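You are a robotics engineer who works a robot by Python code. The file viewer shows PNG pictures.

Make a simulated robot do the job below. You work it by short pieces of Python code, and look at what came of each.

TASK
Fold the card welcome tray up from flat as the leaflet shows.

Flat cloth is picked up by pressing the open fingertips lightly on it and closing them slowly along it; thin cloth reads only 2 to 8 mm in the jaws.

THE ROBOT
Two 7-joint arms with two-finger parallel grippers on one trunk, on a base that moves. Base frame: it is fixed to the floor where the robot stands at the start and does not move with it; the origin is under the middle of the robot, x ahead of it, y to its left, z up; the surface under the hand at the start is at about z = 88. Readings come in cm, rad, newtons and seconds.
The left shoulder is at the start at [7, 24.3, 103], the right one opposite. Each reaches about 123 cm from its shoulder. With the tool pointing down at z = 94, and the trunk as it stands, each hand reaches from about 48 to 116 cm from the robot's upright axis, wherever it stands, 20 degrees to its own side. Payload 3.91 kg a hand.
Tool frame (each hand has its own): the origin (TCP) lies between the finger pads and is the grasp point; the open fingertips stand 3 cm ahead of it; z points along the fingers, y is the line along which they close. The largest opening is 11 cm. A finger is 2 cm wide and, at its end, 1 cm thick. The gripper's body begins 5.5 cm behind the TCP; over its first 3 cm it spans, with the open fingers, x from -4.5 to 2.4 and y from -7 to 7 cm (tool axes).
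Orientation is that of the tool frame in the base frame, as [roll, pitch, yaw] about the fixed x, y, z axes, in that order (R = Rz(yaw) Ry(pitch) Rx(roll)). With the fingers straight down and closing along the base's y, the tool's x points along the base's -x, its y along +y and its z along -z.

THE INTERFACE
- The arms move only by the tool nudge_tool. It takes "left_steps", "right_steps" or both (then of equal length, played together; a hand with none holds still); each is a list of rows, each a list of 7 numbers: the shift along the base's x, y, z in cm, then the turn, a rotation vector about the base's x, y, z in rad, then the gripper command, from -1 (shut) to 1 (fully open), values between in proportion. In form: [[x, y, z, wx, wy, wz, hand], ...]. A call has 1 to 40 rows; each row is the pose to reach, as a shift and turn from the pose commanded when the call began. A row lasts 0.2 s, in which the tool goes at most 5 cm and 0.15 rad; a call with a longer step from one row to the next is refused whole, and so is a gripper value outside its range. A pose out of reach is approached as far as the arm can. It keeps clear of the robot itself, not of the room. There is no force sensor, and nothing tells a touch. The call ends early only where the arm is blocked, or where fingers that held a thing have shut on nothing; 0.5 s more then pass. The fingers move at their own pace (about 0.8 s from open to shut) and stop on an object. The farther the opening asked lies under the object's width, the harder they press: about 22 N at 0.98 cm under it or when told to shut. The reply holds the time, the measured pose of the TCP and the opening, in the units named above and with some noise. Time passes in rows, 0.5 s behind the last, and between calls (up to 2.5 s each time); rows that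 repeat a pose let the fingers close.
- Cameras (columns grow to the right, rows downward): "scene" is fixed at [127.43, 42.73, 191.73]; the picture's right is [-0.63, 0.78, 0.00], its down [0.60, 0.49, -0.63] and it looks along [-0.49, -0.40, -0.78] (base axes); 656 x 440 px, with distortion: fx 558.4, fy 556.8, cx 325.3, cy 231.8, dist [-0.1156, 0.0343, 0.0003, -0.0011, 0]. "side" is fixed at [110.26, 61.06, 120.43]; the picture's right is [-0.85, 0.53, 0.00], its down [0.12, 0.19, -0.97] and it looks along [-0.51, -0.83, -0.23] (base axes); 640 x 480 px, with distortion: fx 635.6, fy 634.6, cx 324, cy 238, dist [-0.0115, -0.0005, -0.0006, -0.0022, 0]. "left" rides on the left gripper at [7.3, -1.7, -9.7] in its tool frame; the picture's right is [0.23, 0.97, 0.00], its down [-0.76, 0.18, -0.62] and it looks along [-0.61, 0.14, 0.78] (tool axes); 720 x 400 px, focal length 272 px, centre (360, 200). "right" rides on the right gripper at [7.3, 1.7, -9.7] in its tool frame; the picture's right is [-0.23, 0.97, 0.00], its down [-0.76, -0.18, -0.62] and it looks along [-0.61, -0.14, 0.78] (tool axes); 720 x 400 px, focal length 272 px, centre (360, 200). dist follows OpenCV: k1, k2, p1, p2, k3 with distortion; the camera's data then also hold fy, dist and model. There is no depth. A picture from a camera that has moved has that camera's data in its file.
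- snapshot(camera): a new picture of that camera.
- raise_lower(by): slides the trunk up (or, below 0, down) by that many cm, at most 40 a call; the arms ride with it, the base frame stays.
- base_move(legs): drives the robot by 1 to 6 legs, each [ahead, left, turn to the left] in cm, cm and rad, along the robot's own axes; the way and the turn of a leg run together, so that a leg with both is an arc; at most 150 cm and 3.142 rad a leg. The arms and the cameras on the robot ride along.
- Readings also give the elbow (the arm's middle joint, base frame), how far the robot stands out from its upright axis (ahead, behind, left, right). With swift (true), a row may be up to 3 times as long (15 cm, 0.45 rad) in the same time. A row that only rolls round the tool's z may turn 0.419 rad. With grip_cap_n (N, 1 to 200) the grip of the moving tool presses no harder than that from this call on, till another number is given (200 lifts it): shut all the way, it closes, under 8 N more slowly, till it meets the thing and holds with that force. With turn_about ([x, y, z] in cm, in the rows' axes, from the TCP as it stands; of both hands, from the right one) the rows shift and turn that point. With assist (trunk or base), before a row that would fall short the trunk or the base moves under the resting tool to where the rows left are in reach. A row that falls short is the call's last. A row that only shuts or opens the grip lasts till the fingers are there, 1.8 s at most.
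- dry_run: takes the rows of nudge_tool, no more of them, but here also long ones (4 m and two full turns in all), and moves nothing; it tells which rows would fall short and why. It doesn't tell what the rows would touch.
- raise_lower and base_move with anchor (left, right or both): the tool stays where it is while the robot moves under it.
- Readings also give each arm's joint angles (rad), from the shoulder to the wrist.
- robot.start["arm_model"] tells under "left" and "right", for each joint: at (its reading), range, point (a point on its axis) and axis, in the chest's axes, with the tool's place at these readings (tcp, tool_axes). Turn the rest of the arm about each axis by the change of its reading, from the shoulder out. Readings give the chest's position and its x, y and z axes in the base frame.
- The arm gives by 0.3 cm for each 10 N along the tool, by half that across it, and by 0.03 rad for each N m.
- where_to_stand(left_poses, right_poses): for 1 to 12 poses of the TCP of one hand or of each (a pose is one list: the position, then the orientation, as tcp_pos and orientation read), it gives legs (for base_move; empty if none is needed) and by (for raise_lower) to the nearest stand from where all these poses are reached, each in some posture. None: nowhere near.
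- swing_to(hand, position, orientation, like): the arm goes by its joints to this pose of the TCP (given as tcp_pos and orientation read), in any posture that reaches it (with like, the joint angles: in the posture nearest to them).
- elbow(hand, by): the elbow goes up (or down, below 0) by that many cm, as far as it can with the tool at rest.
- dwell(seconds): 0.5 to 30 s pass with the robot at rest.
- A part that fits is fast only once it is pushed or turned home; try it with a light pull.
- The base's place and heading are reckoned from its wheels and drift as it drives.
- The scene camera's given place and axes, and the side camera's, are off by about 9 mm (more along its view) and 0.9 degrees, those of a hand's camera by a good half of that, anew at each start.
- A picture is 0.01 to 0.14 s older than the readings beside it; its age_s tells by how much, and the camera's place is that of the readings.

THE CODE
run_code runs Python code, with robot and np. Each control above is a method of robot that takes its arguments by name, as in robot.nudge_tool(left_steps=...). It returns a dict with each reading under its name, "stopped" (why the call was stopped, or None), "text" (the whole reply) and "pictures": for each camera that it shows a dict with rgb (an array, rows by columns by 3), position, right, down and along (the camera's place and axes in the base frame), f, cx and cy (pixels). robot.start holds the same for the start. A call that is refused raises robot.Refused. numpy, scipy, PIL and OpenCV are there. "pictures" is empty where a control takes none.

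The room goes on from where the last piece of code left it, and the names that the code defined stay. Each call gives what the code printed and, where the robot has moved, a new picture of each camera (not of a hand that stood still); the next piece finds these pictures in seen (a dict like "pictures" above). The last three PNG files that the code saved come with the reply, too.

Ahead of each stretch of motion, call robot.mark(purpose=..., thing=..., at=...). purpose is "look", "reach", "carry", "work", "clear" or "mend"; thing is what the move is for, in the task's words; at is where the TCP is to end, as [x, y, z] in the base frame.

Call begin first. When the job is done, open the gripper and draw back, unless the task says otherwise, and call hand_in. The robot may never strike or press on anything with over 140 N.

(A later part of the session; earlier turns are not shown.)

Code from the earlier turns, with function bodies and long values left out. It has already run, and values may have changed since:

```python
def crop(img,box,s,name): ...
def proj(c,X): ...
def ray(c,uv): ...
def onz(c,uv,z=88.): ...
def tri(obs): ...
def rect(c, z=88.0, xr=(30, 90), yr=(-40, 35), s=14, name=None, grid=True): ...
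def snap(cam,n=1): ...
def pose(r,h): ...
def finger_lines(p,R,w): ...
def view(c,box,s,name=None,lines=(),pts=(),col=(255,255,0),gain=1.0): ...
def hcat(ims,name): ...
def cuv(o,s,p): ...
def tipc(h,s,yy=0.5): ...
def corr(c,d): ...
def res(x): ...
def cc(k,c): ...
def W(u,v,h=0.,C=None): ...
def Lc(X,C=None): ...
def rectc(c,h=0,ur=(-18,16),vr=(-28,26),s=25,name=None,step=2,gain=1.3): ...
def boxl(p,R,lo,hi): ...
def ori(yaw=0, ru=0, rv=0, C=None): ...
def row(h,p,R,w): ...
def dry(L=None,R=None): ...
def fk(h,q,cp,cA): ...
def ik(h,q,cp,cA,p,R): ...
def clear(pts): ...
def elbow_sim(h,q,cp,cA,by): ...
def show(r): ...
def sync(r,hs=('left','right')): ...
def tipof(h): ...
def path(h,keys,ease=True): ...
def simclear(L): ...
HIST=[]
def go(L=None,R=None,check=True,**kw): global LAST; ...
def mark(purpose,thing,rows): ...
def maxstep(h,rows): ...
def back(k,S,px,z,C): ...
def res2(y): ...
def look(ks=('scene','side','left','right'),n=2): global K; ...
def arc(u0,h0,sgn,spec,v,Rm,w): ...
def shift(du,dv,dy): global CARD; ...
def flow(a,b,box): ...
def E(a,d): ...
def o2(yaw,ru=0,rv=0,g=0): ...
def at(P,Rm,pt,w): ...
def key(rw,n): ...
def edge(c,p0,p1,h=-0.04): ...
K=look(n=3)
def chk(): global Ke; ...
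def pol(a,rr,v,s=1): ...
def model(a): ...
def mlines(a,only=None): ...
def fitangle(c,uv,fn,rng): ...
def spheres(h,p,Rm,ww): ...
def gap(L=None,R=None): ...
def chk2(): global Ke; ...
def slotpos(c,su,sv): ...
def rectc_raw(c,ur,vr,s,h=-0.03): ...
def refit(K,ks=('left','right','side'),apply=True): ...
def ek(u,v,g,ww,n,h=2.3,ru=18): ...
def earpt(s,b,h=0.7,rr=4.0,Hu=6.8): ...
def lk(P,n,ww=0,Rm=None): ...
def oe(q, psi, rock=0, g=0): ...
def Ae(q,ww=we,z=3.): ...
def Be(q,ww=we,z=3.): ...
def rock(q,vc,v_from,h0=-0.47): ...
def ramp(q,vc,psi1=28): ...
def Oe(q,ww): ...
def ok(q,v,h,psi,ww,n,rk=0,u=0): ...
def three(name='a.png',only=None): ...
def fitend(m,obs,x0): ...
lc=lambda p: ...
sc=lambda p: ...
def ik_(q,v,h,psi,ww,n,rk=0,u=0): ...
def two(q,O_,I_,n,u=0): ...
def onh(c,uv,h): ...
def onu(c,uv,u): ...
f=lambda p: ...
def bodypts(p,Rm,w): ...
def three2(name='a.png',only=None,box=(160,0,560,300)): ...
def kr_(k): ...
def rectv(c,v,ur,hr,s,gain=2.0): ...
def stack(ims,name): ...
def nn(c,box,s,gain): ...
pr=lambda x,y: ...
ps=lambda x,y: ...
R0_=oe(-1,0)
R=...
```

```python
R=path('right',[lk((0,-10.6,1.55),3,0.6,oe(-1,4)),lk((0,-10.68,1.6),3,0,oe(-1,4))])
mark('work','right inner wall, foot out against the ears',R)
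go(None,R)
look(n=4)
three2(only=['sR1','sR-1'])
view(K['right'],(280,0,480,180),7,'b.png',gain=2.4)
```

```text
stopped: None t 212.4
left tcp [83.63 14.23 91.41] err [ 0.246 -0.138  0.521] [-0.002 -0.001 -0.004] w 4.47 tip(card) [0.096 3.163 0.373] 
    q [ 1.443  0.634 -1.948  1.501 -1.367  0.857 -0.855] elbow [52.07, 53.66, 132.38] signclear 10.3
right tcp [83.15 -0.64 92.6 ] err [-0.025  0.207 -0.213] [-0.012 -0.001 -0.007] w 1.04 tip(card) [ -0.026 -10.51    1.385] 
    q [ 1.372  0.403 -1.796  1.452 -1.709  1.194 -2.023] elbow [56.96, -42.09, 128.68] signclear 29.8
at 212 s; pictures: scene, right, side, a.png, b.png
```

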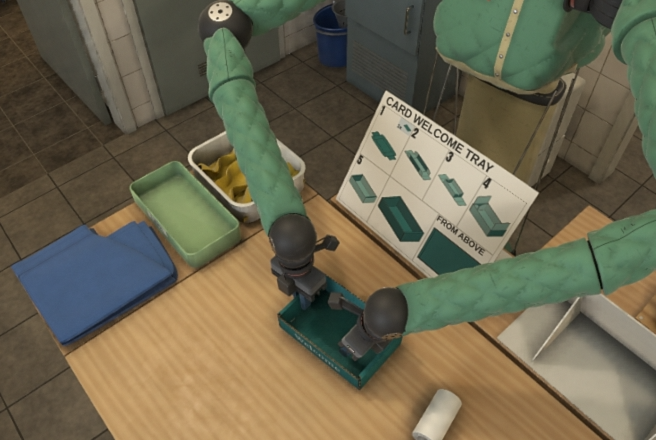

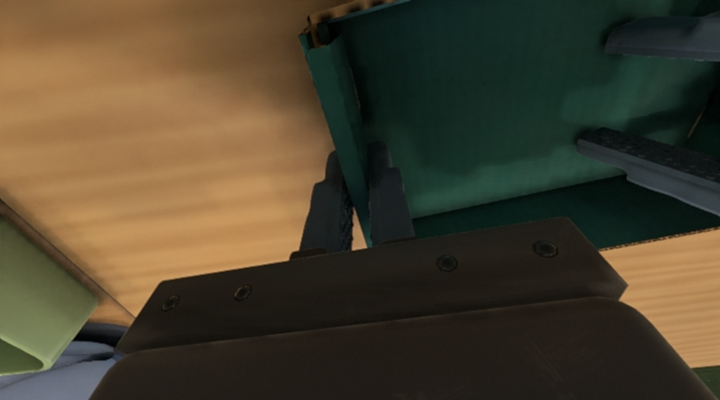

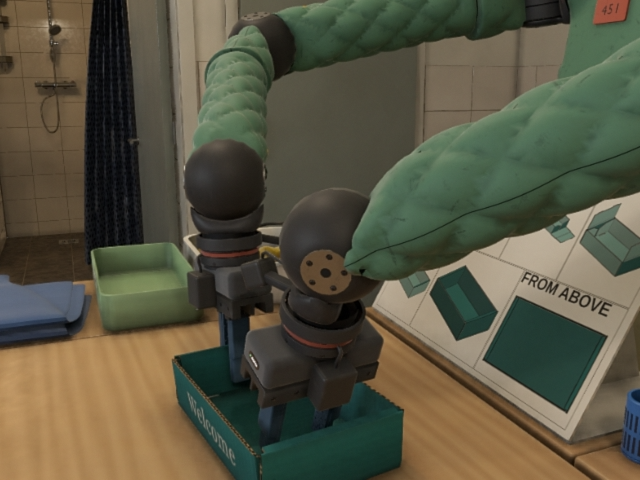

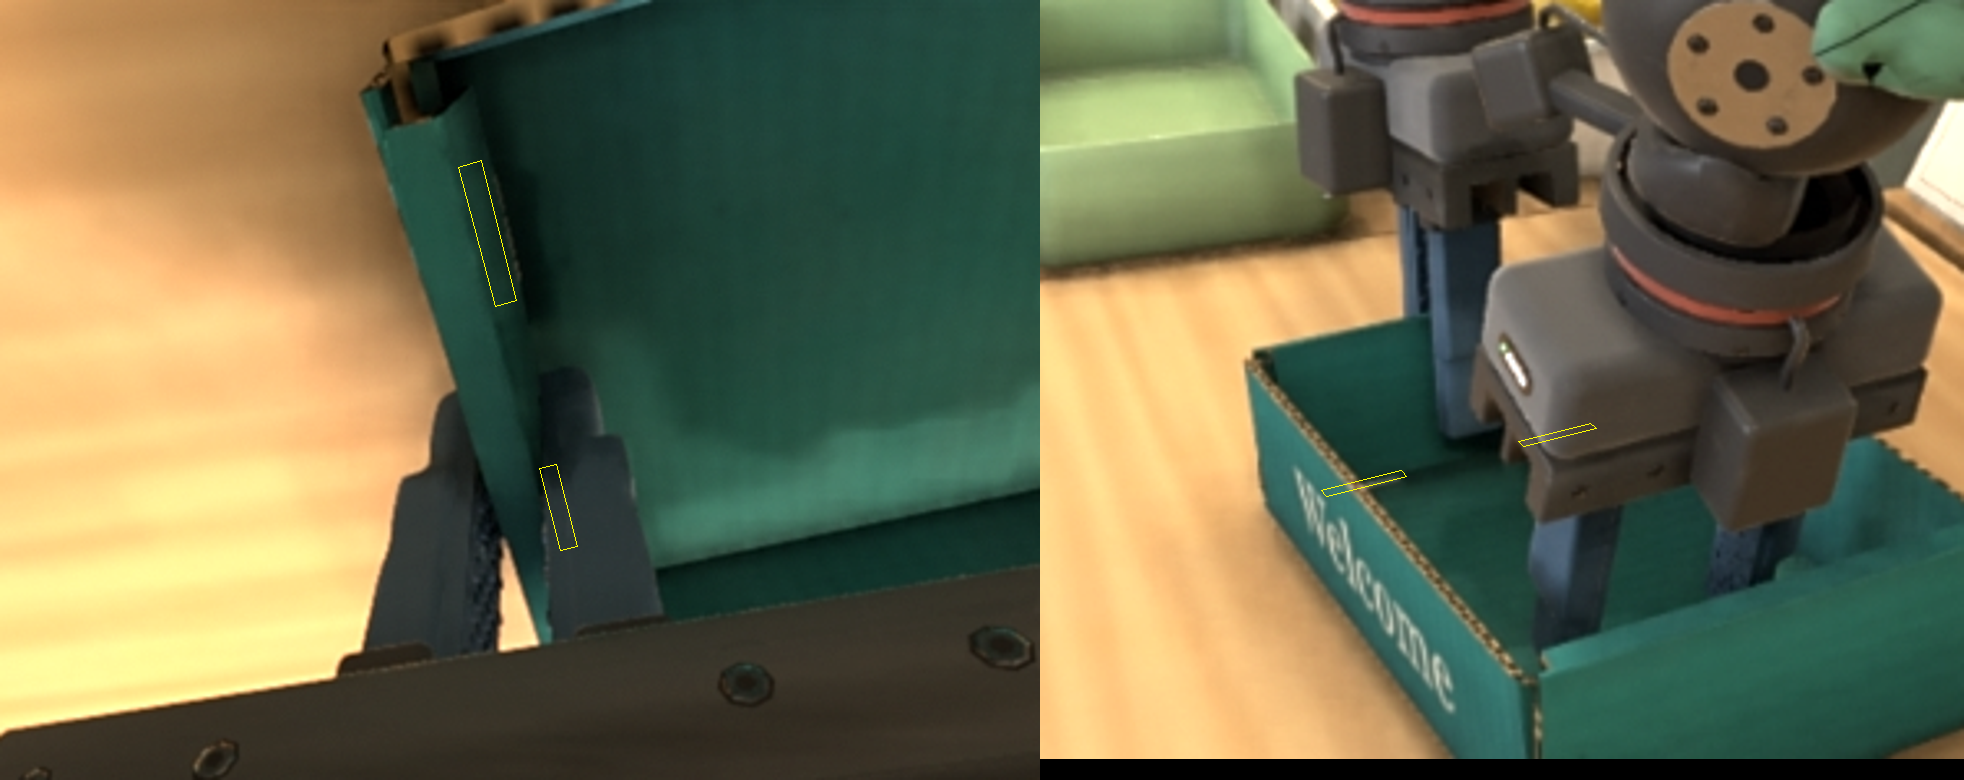

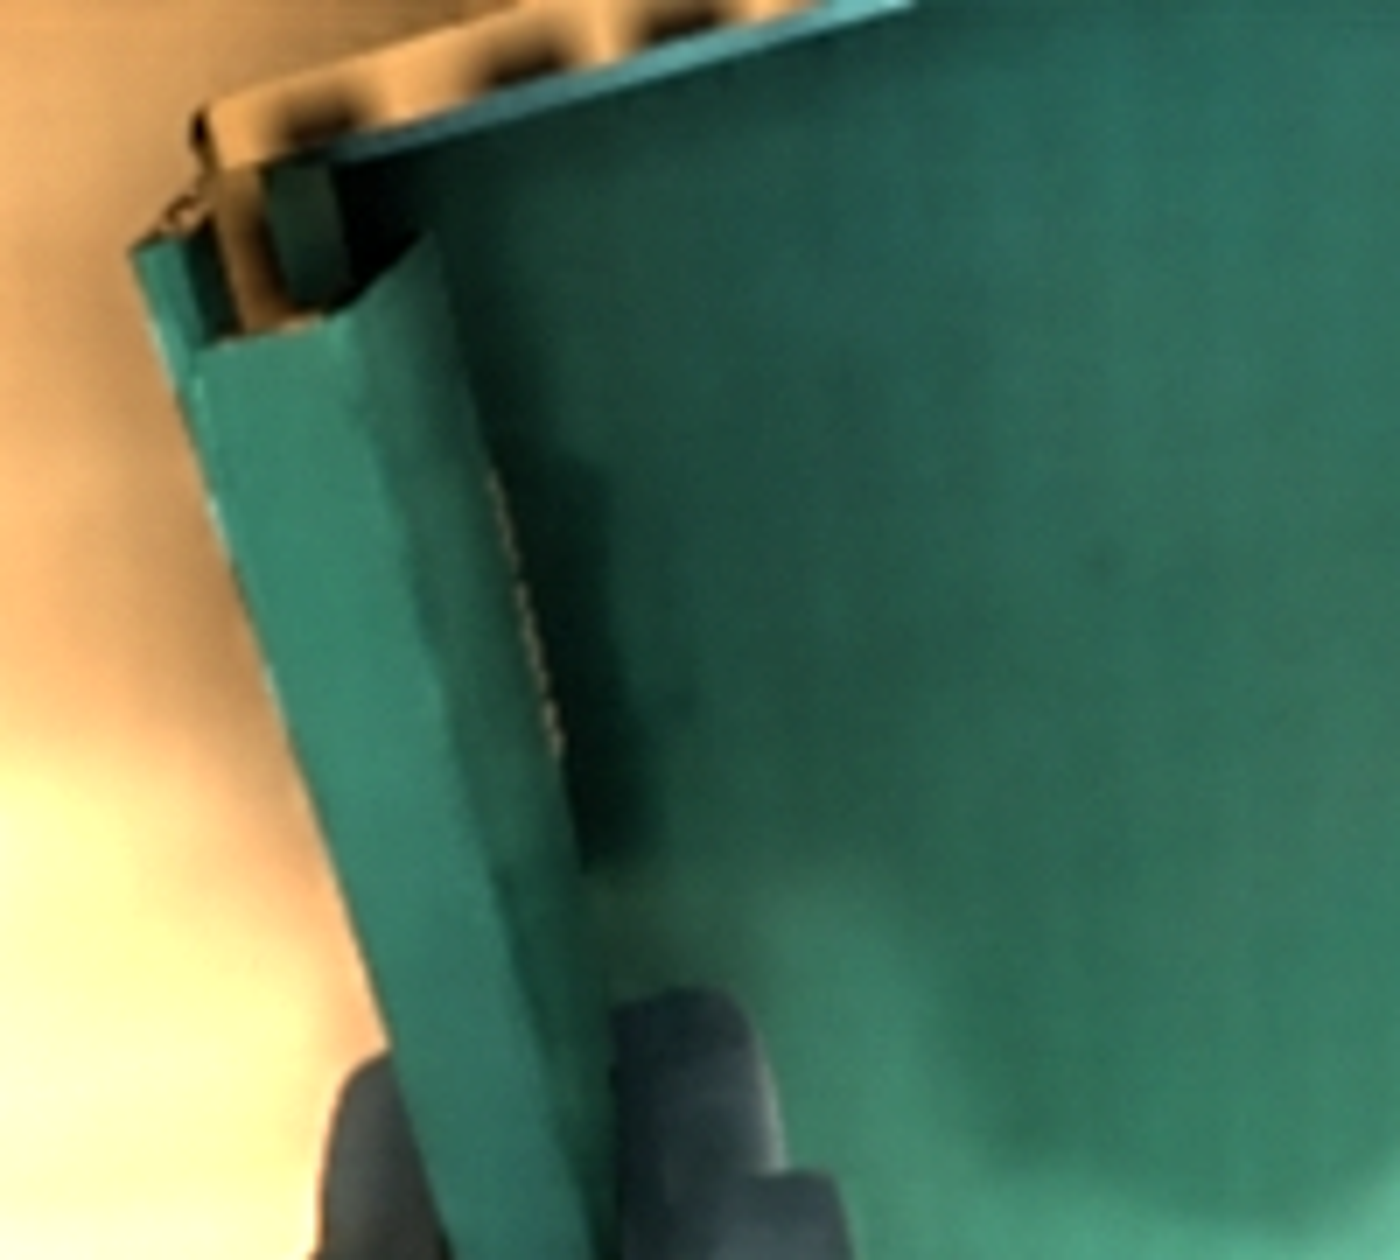

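```python
R=path('right',[lk((0,-10.7,1.5),3,0,oe(-1,0.7))])
mark('work','right inner wall, foot out against the ears',R)
go(None,R)
look(n=4)
three2(only=['floor'])
hcat([view(K['right'],(280,0,420,180),7,gain=2.8),view(K['side'],(165,335,255,415),12,gain=2.2)],'b.png')
```

```text
stopped: None t 213.2
left tcp [83.63 14.22 91.41] err [ 0.246 -0.148  0.521] [-0.002 -0.001 -0.004] w 4.47 tip(card) [0.096 3.153 0.373] 
    q [ 1.443  0.634 -1.948  1.501 -1.367  0.857 -0.855] elbow [52.07, 53.66, 132.38] signclear 10.3
right tcp [83.16 -0.59 92.62] err [-0.019  0.104 -0.1  ] [ 0.009 -0.    -0.002] w 0.95 tip(card) [ -0.021 -10.568   1.401] 
    q [ 1.381  0.389 -1.808  1.443 -1.714  1.222 -2.014] elbow [57.2, -41.26, 129.2] signclear 29.7
at 213 s; pictures: scene, side, a.png
```

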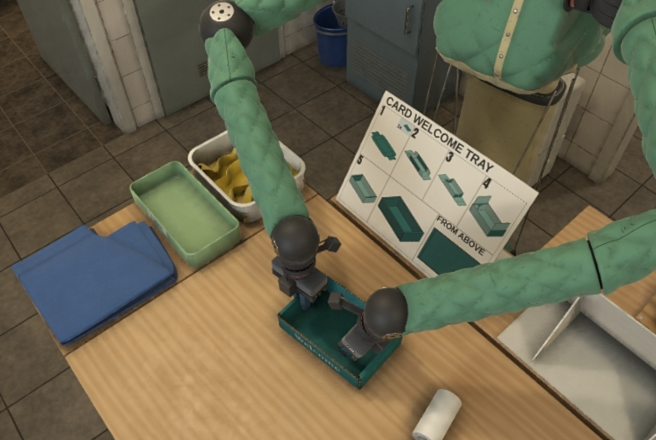

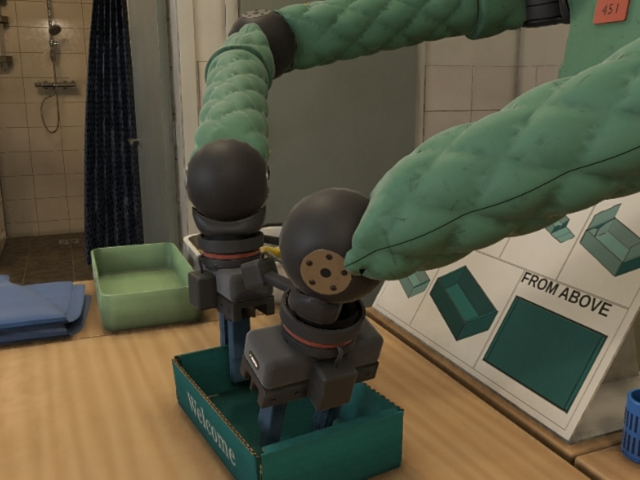

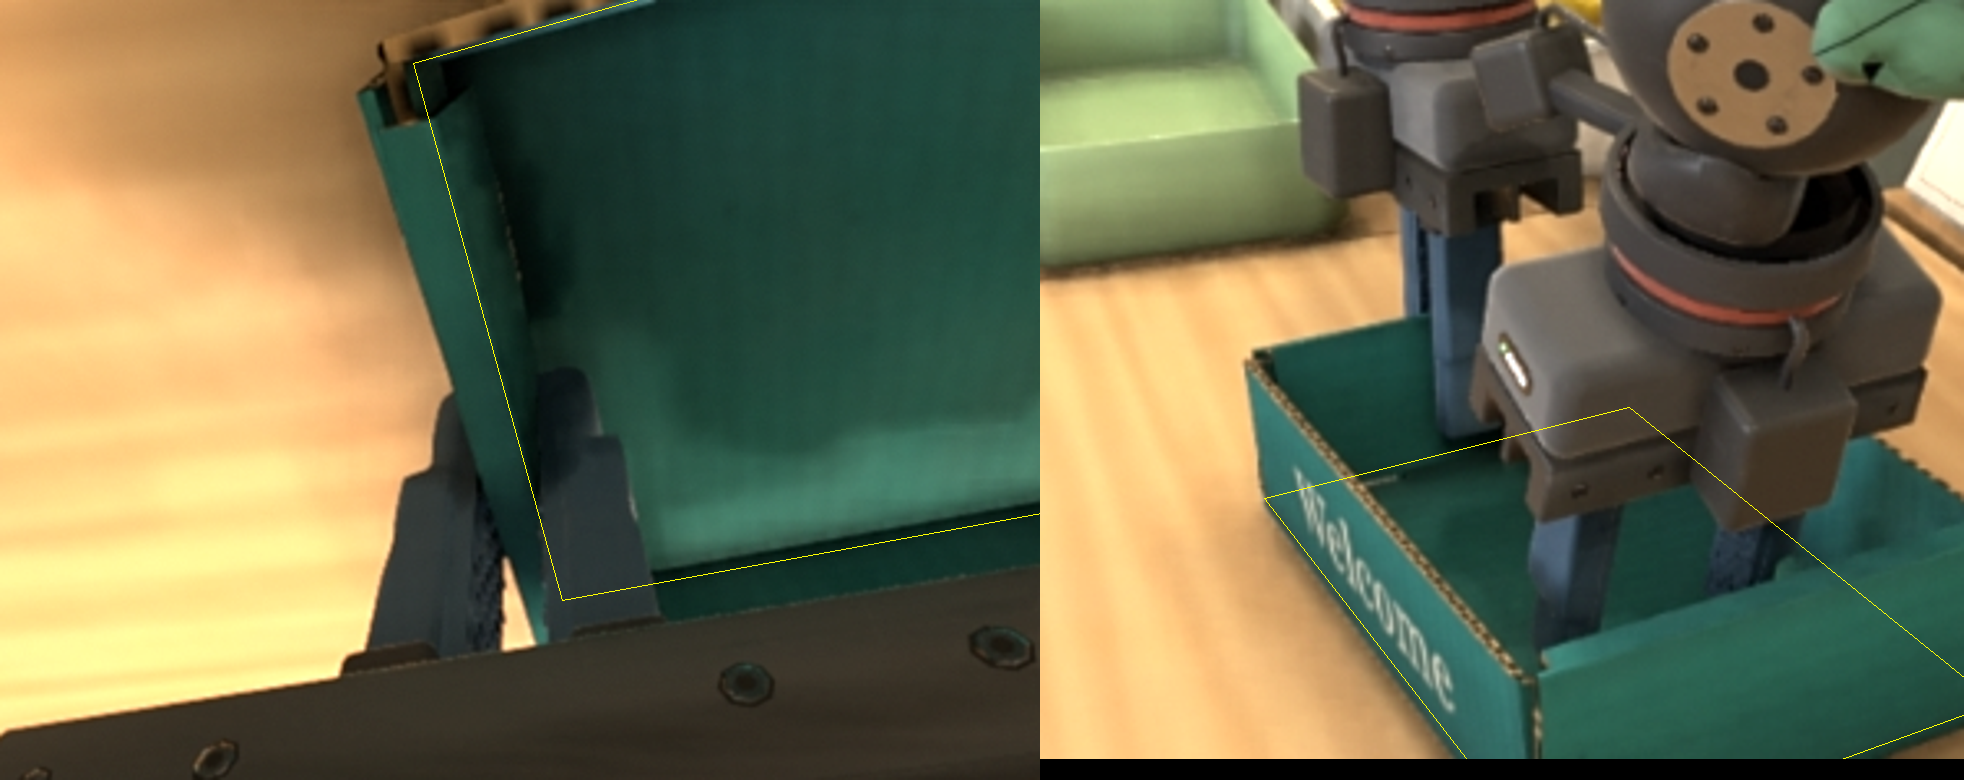

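```python
look(n=8)
view(K['right'],(290,0,400,140),9,'a.png',gain=3.0);view(K['side'],(165,335,255,415),14,'b.png',gain=2.4)
print(Lc(K['right']['position']))
print([(r['time'],r['right_gripper_width']) for r in HIST if r['right_gripper_width']<2])
```

```text
[-7.651 -8.992 14.519]
[(59.0, 0.23), (62.4, 0.28), (202.8, 1.6), (205.1, 1.48), (207.1, 1.37), (210.7, 1.37), (212.4, 1.04), (213.2, 0.95)]
at 213 s; pictures: a.png, b.png
```

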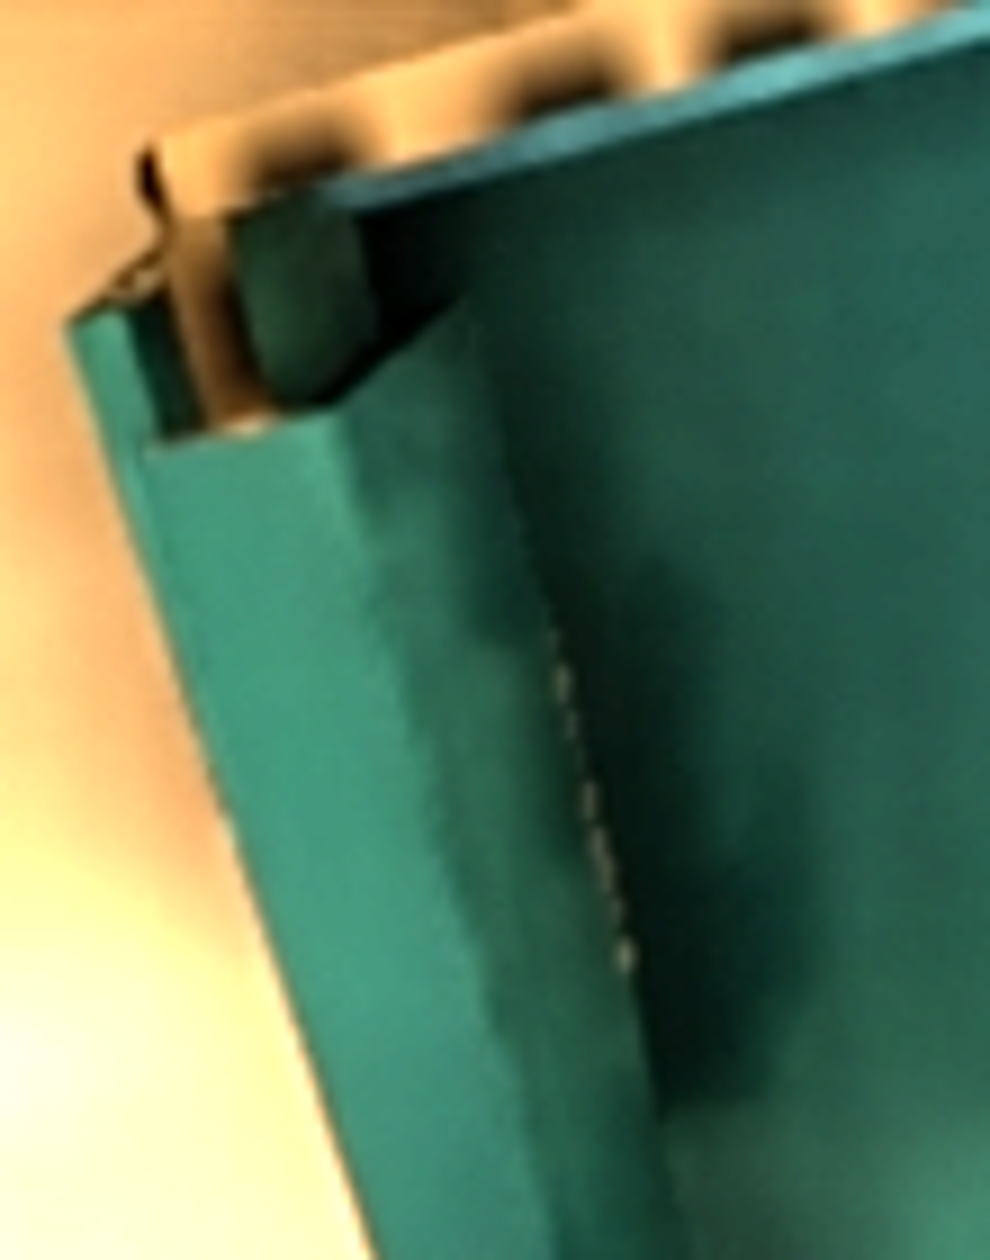

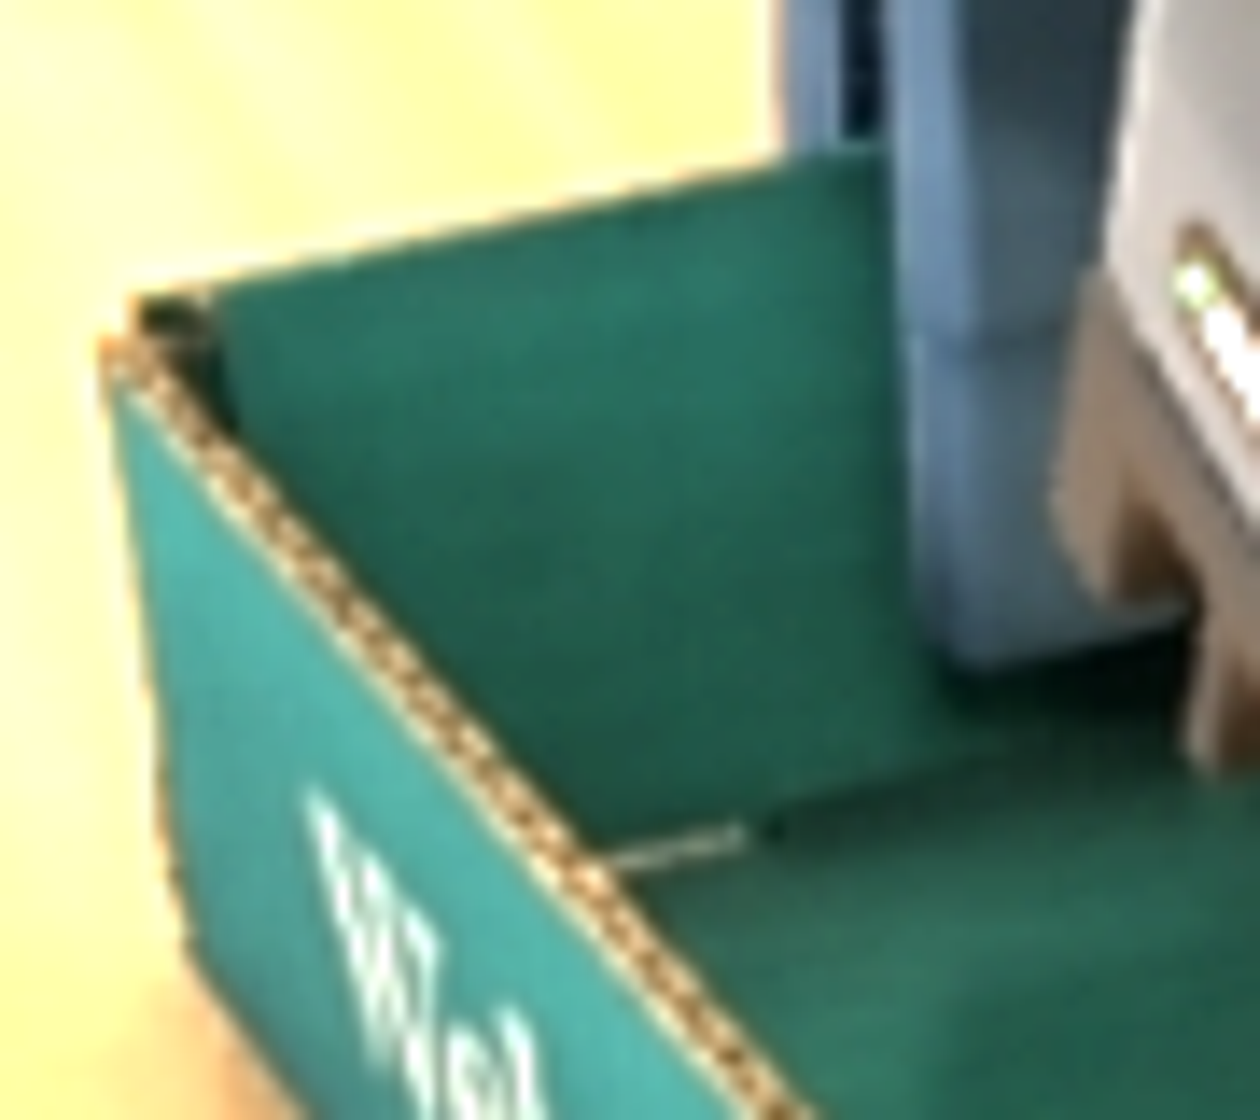

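```python
pz=lambda x,y:np.array([x/9+290-.5,y/9-.5])
print(onh(K['right'],pz(375,335),0.25),onh(K['right'],pz(465,298),0.3),onh(K['right'],pz(590,800),0.13))
R=path('right',[lk((0,-10.6,1.35),2,1.6,oe(-1,1)),lk((0,-10.6,0.6),2,1.6,oe(-1,1)),lk((0,-10.75,0.7),3,0,oe(-1,2.3)),lk((0,-10.75,0.8),2,0,oe(-1,2.0))])
mark('work','right inner wall, foot out against the ears',R)
go(None,R)
look(n=8)
view(K['right'],(290,0,400,140),9,'a.png',gain=3.0);view(K['side'],(165,335,255,415),14,'b.png',gain=2.4)
```

```text
[ -6.104 -10.365   0.25 ] [-6.159 -9.879  0.3  ] [-3.632 -9.858  0.13 ]
stopped: None t 215.0
left tcp [83.63 14.22 91.41] err [ 0.246 -0.148  0.521] [-0.002 -0.001 -0.004] w 4.47 tip(card) [0.096 3.153 0.373] 
    q [ 1.442  0.632 -1.946  1.497 -1.365  0.857 -0.859] elbow [51.98, 53.43, 132.28] signclear 10.4
right tcp [83.25 -0.46 92.27] err [0.074 0.352 0.252] [-0.018 -0.001 -0.005] w 0.9 tip(card) [  0.069 -10.451   1.05 ] 
    q [ 1.375  0.386 -1.81   1.435 -1.717  1.22  -2.016] elbow [57.33, -41.16, 129.02] signclear 29.5
at 215 s; pictures: scene, right, side, a.png, b.png
```

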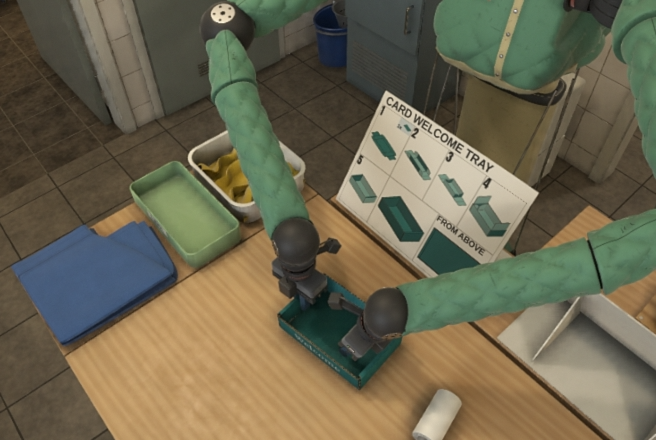

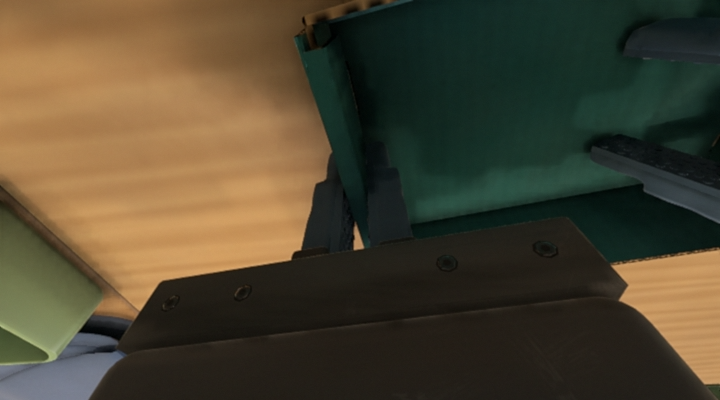

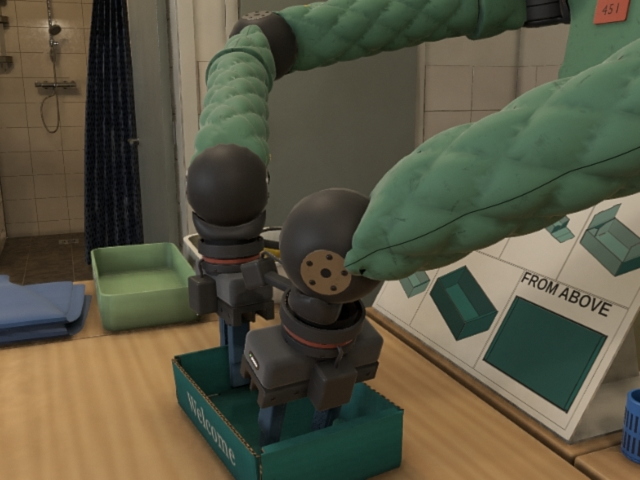

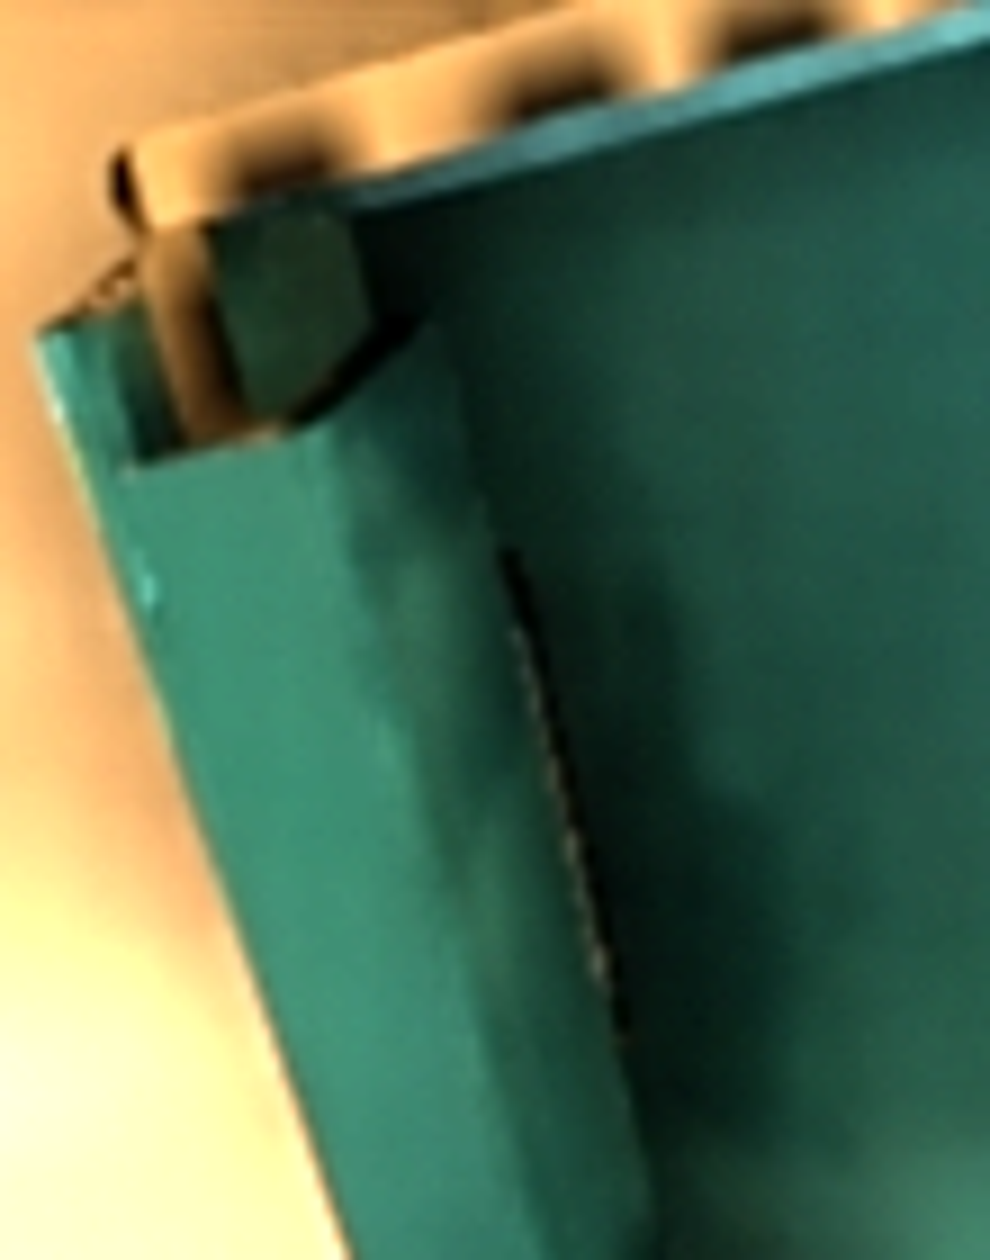

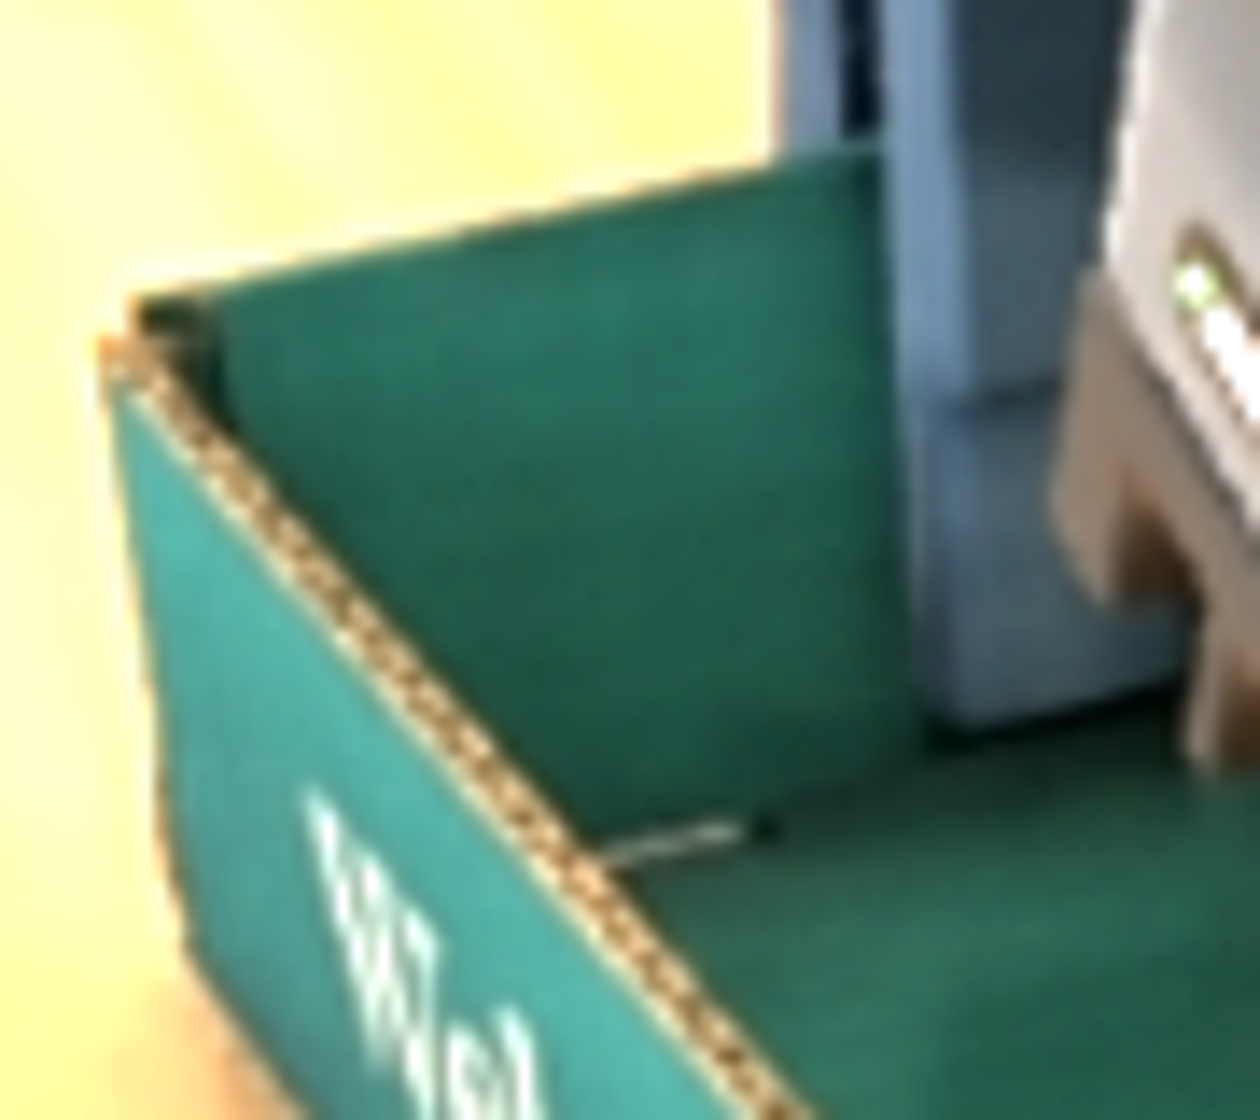

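```python
KE=K
R=path('right',[lk((0,-10.72,0.6),2,0.5,oe(-1,0.5)),lk((0,-10.72,0.1),3,0.5,oe(-1,-0.7))])
mark('work','right inner wall, tabs down into the slots',R)
go(None,R)
look(n=8)
hcat([view(k['right'],(290,0,400,140),8,gain=3.0) for k in(KE,K)],'a.png');hcat([view(k['side'],(168,340,248,410),12,gain=2.4) for k in(KE,K)],'b.png')
```

```text
stopped: None t 216.2
left tcp [83.62 14.21 91.41] err [ 0.236 -0.158  0.521] [-0.002 -0.002 -0.004] w 4.47 tip(card) [0.092 3.143 0.373] 
    q [ 1.44   0.632 -1.946  1.494 -1.365  0.857 -0.86 ] elbow [51.98, 53.43, 132.28] signclear 10.2
right tcp [83.09 -0.51 92.02] err [-0.09   0.131  0.7  ] [ 0.003 -0.003 -0.007] w 0.93 tip(card) [ -0.084 -10.583   0.8  ] 
    q [ 1.379  0.372 -1.819  1.424 -1.726  1.236 -2.009] elbow [57.55, -40.39, 128.74] signclear 29.3
at 216 s; pictures: scene, side, a.png, b.png
```

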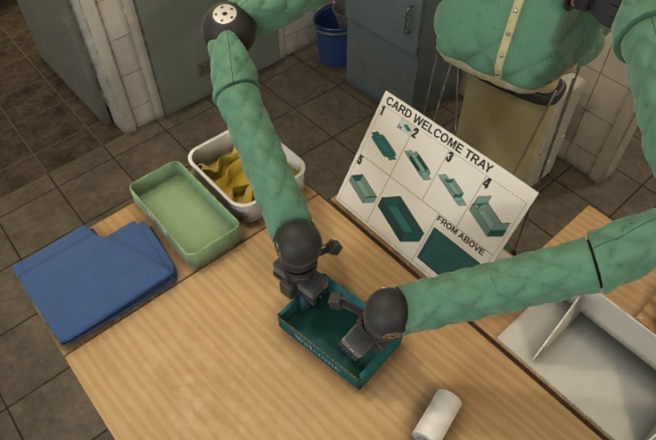

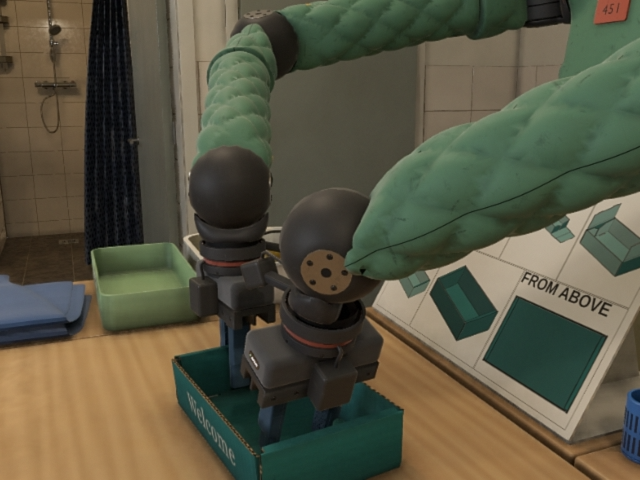

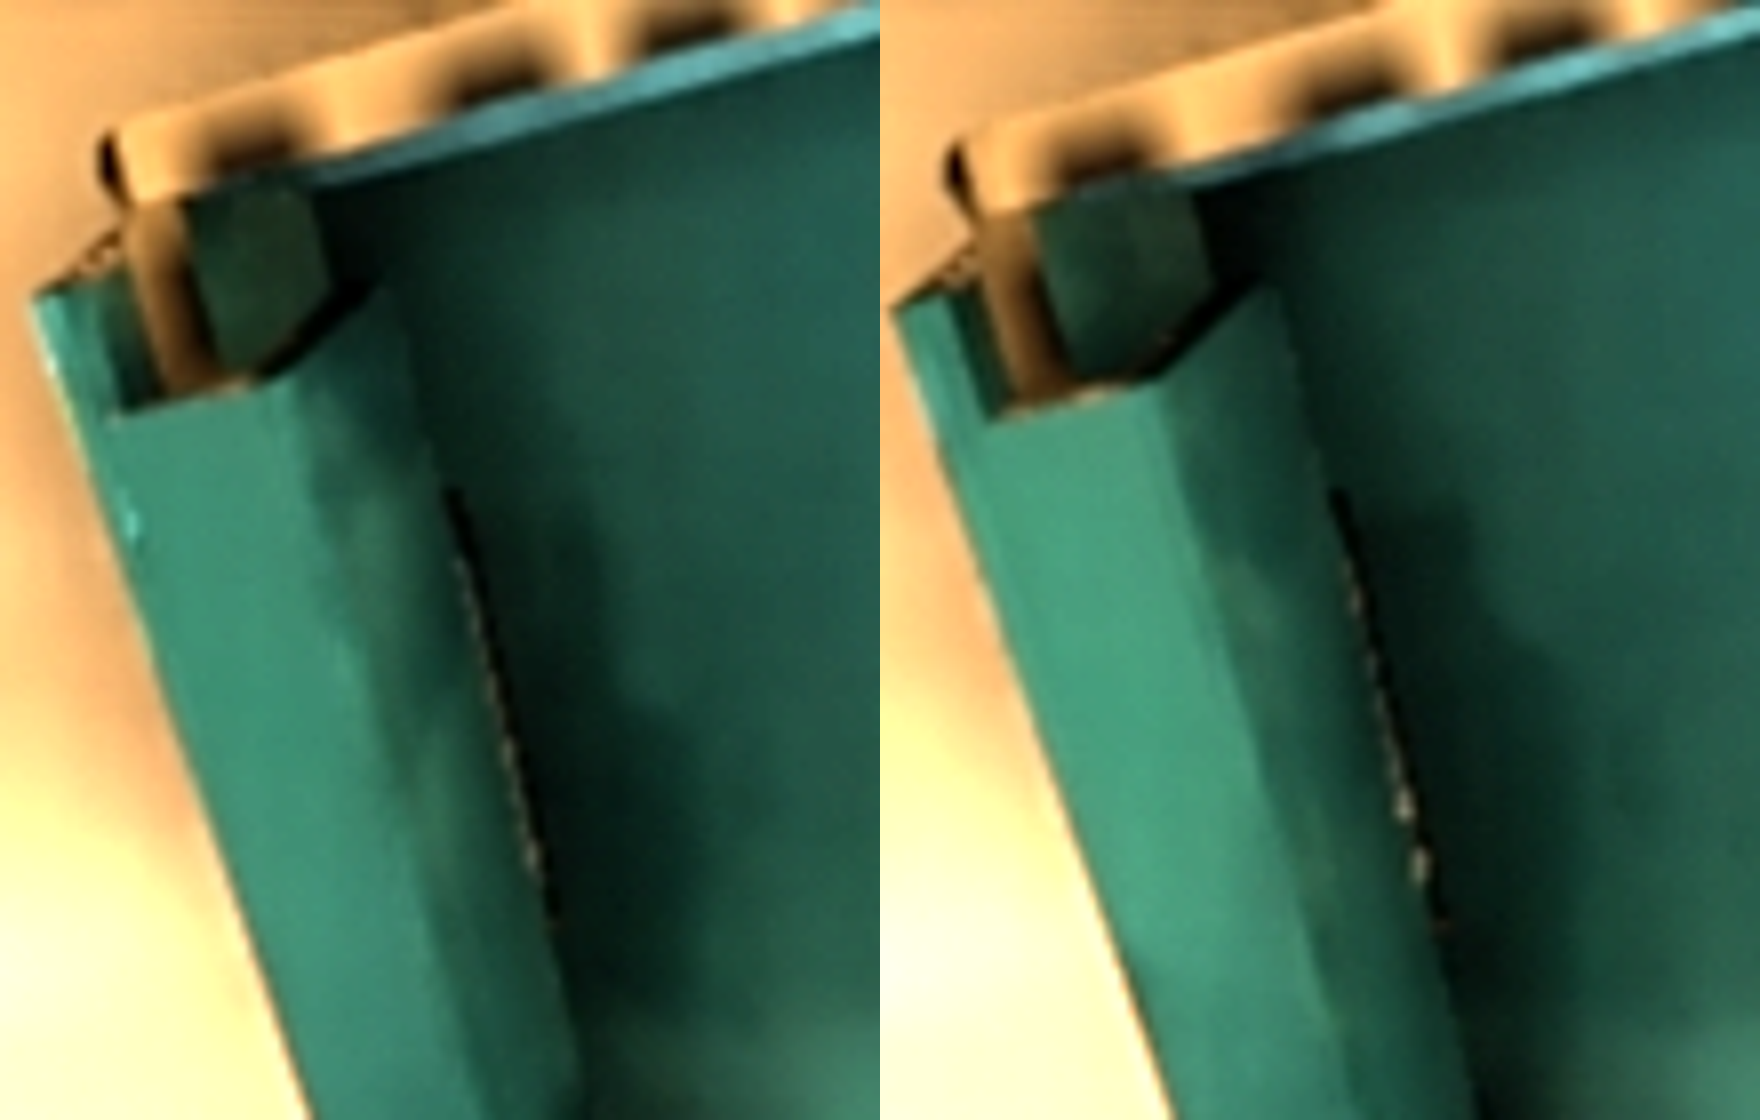

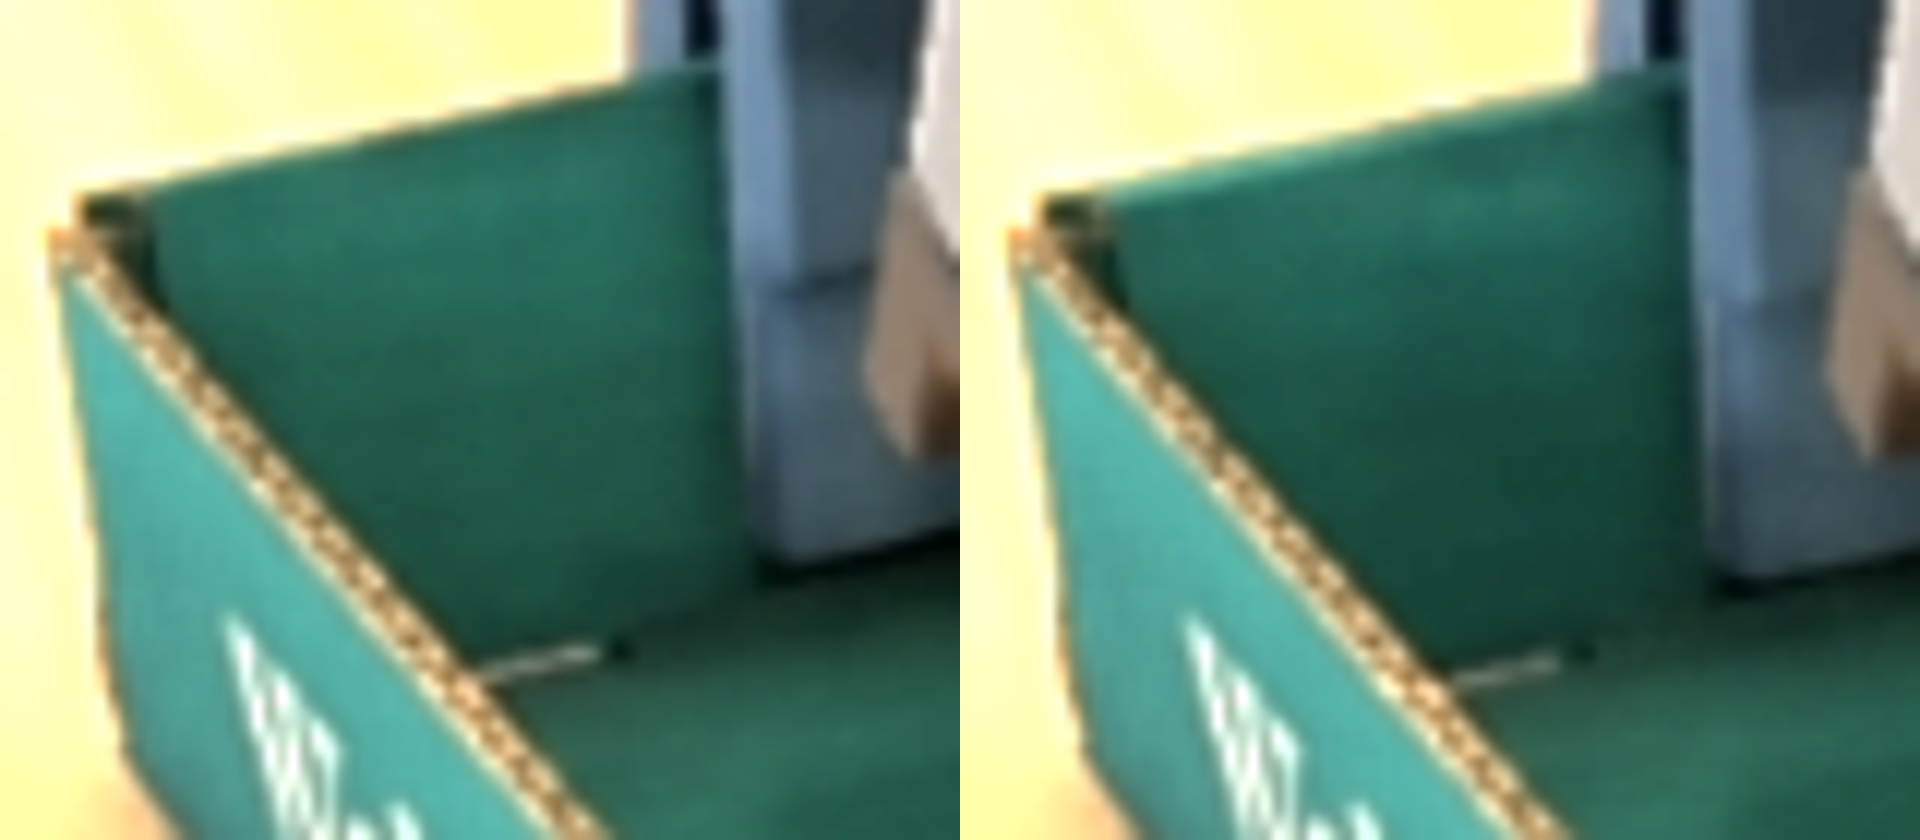

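```python
KF=K
R=path('right',[lk((0,-10.62,0.4),2,1.7,oe(-1,0)),lk((0,-10.55,0.9),1,2.2,oe(-1,0)),lk((0,-10.8,5.85),4,2.2,oe(-1,0)),lk((0,-11.75,5.9),2,2.2,oe(-1,0))])
print(maxstep('right',R),gap(None,R))
mark('reach','top of the right inner wall',R)
go(None,R)
look(n=8); KG=K
hcat([view(k['side'],(168,340,248,410),12,gain=2.4) for k in(KF,K)],'b.png')
```

```text
(np.float64(1.6473977412979595), 0.006108652381980161) 2.1
stopped: None t 218.9
left tcp [83.63 14.21 91.41] err [ 0.246 -0.158  0.521] [-0.002 -0.001 -0.006] w 4.47 tip(card) [0.094 3.143 0.373] 
    q [ 1.443  0.634 -1.946  1.499 -1.367  0.857 -0.857] elbow [52.03, 53.54, 132.8] signclear 10.3
right tcp [83.19 -1.59 97.07] err [ 0.035  0.117 -0.05 ] [-0.003  0.    -0.001] w 2.22 tip(card) [  0.032 -11.639   5.85 ] 
    q [ 1.428  0.415 -1.792  1.492 -1.695  1.279 -2.007] elbow [57.29, -42.72, 131.35] signclear 31.2
at 219 s; pictures: scene, right, side, b.png
```

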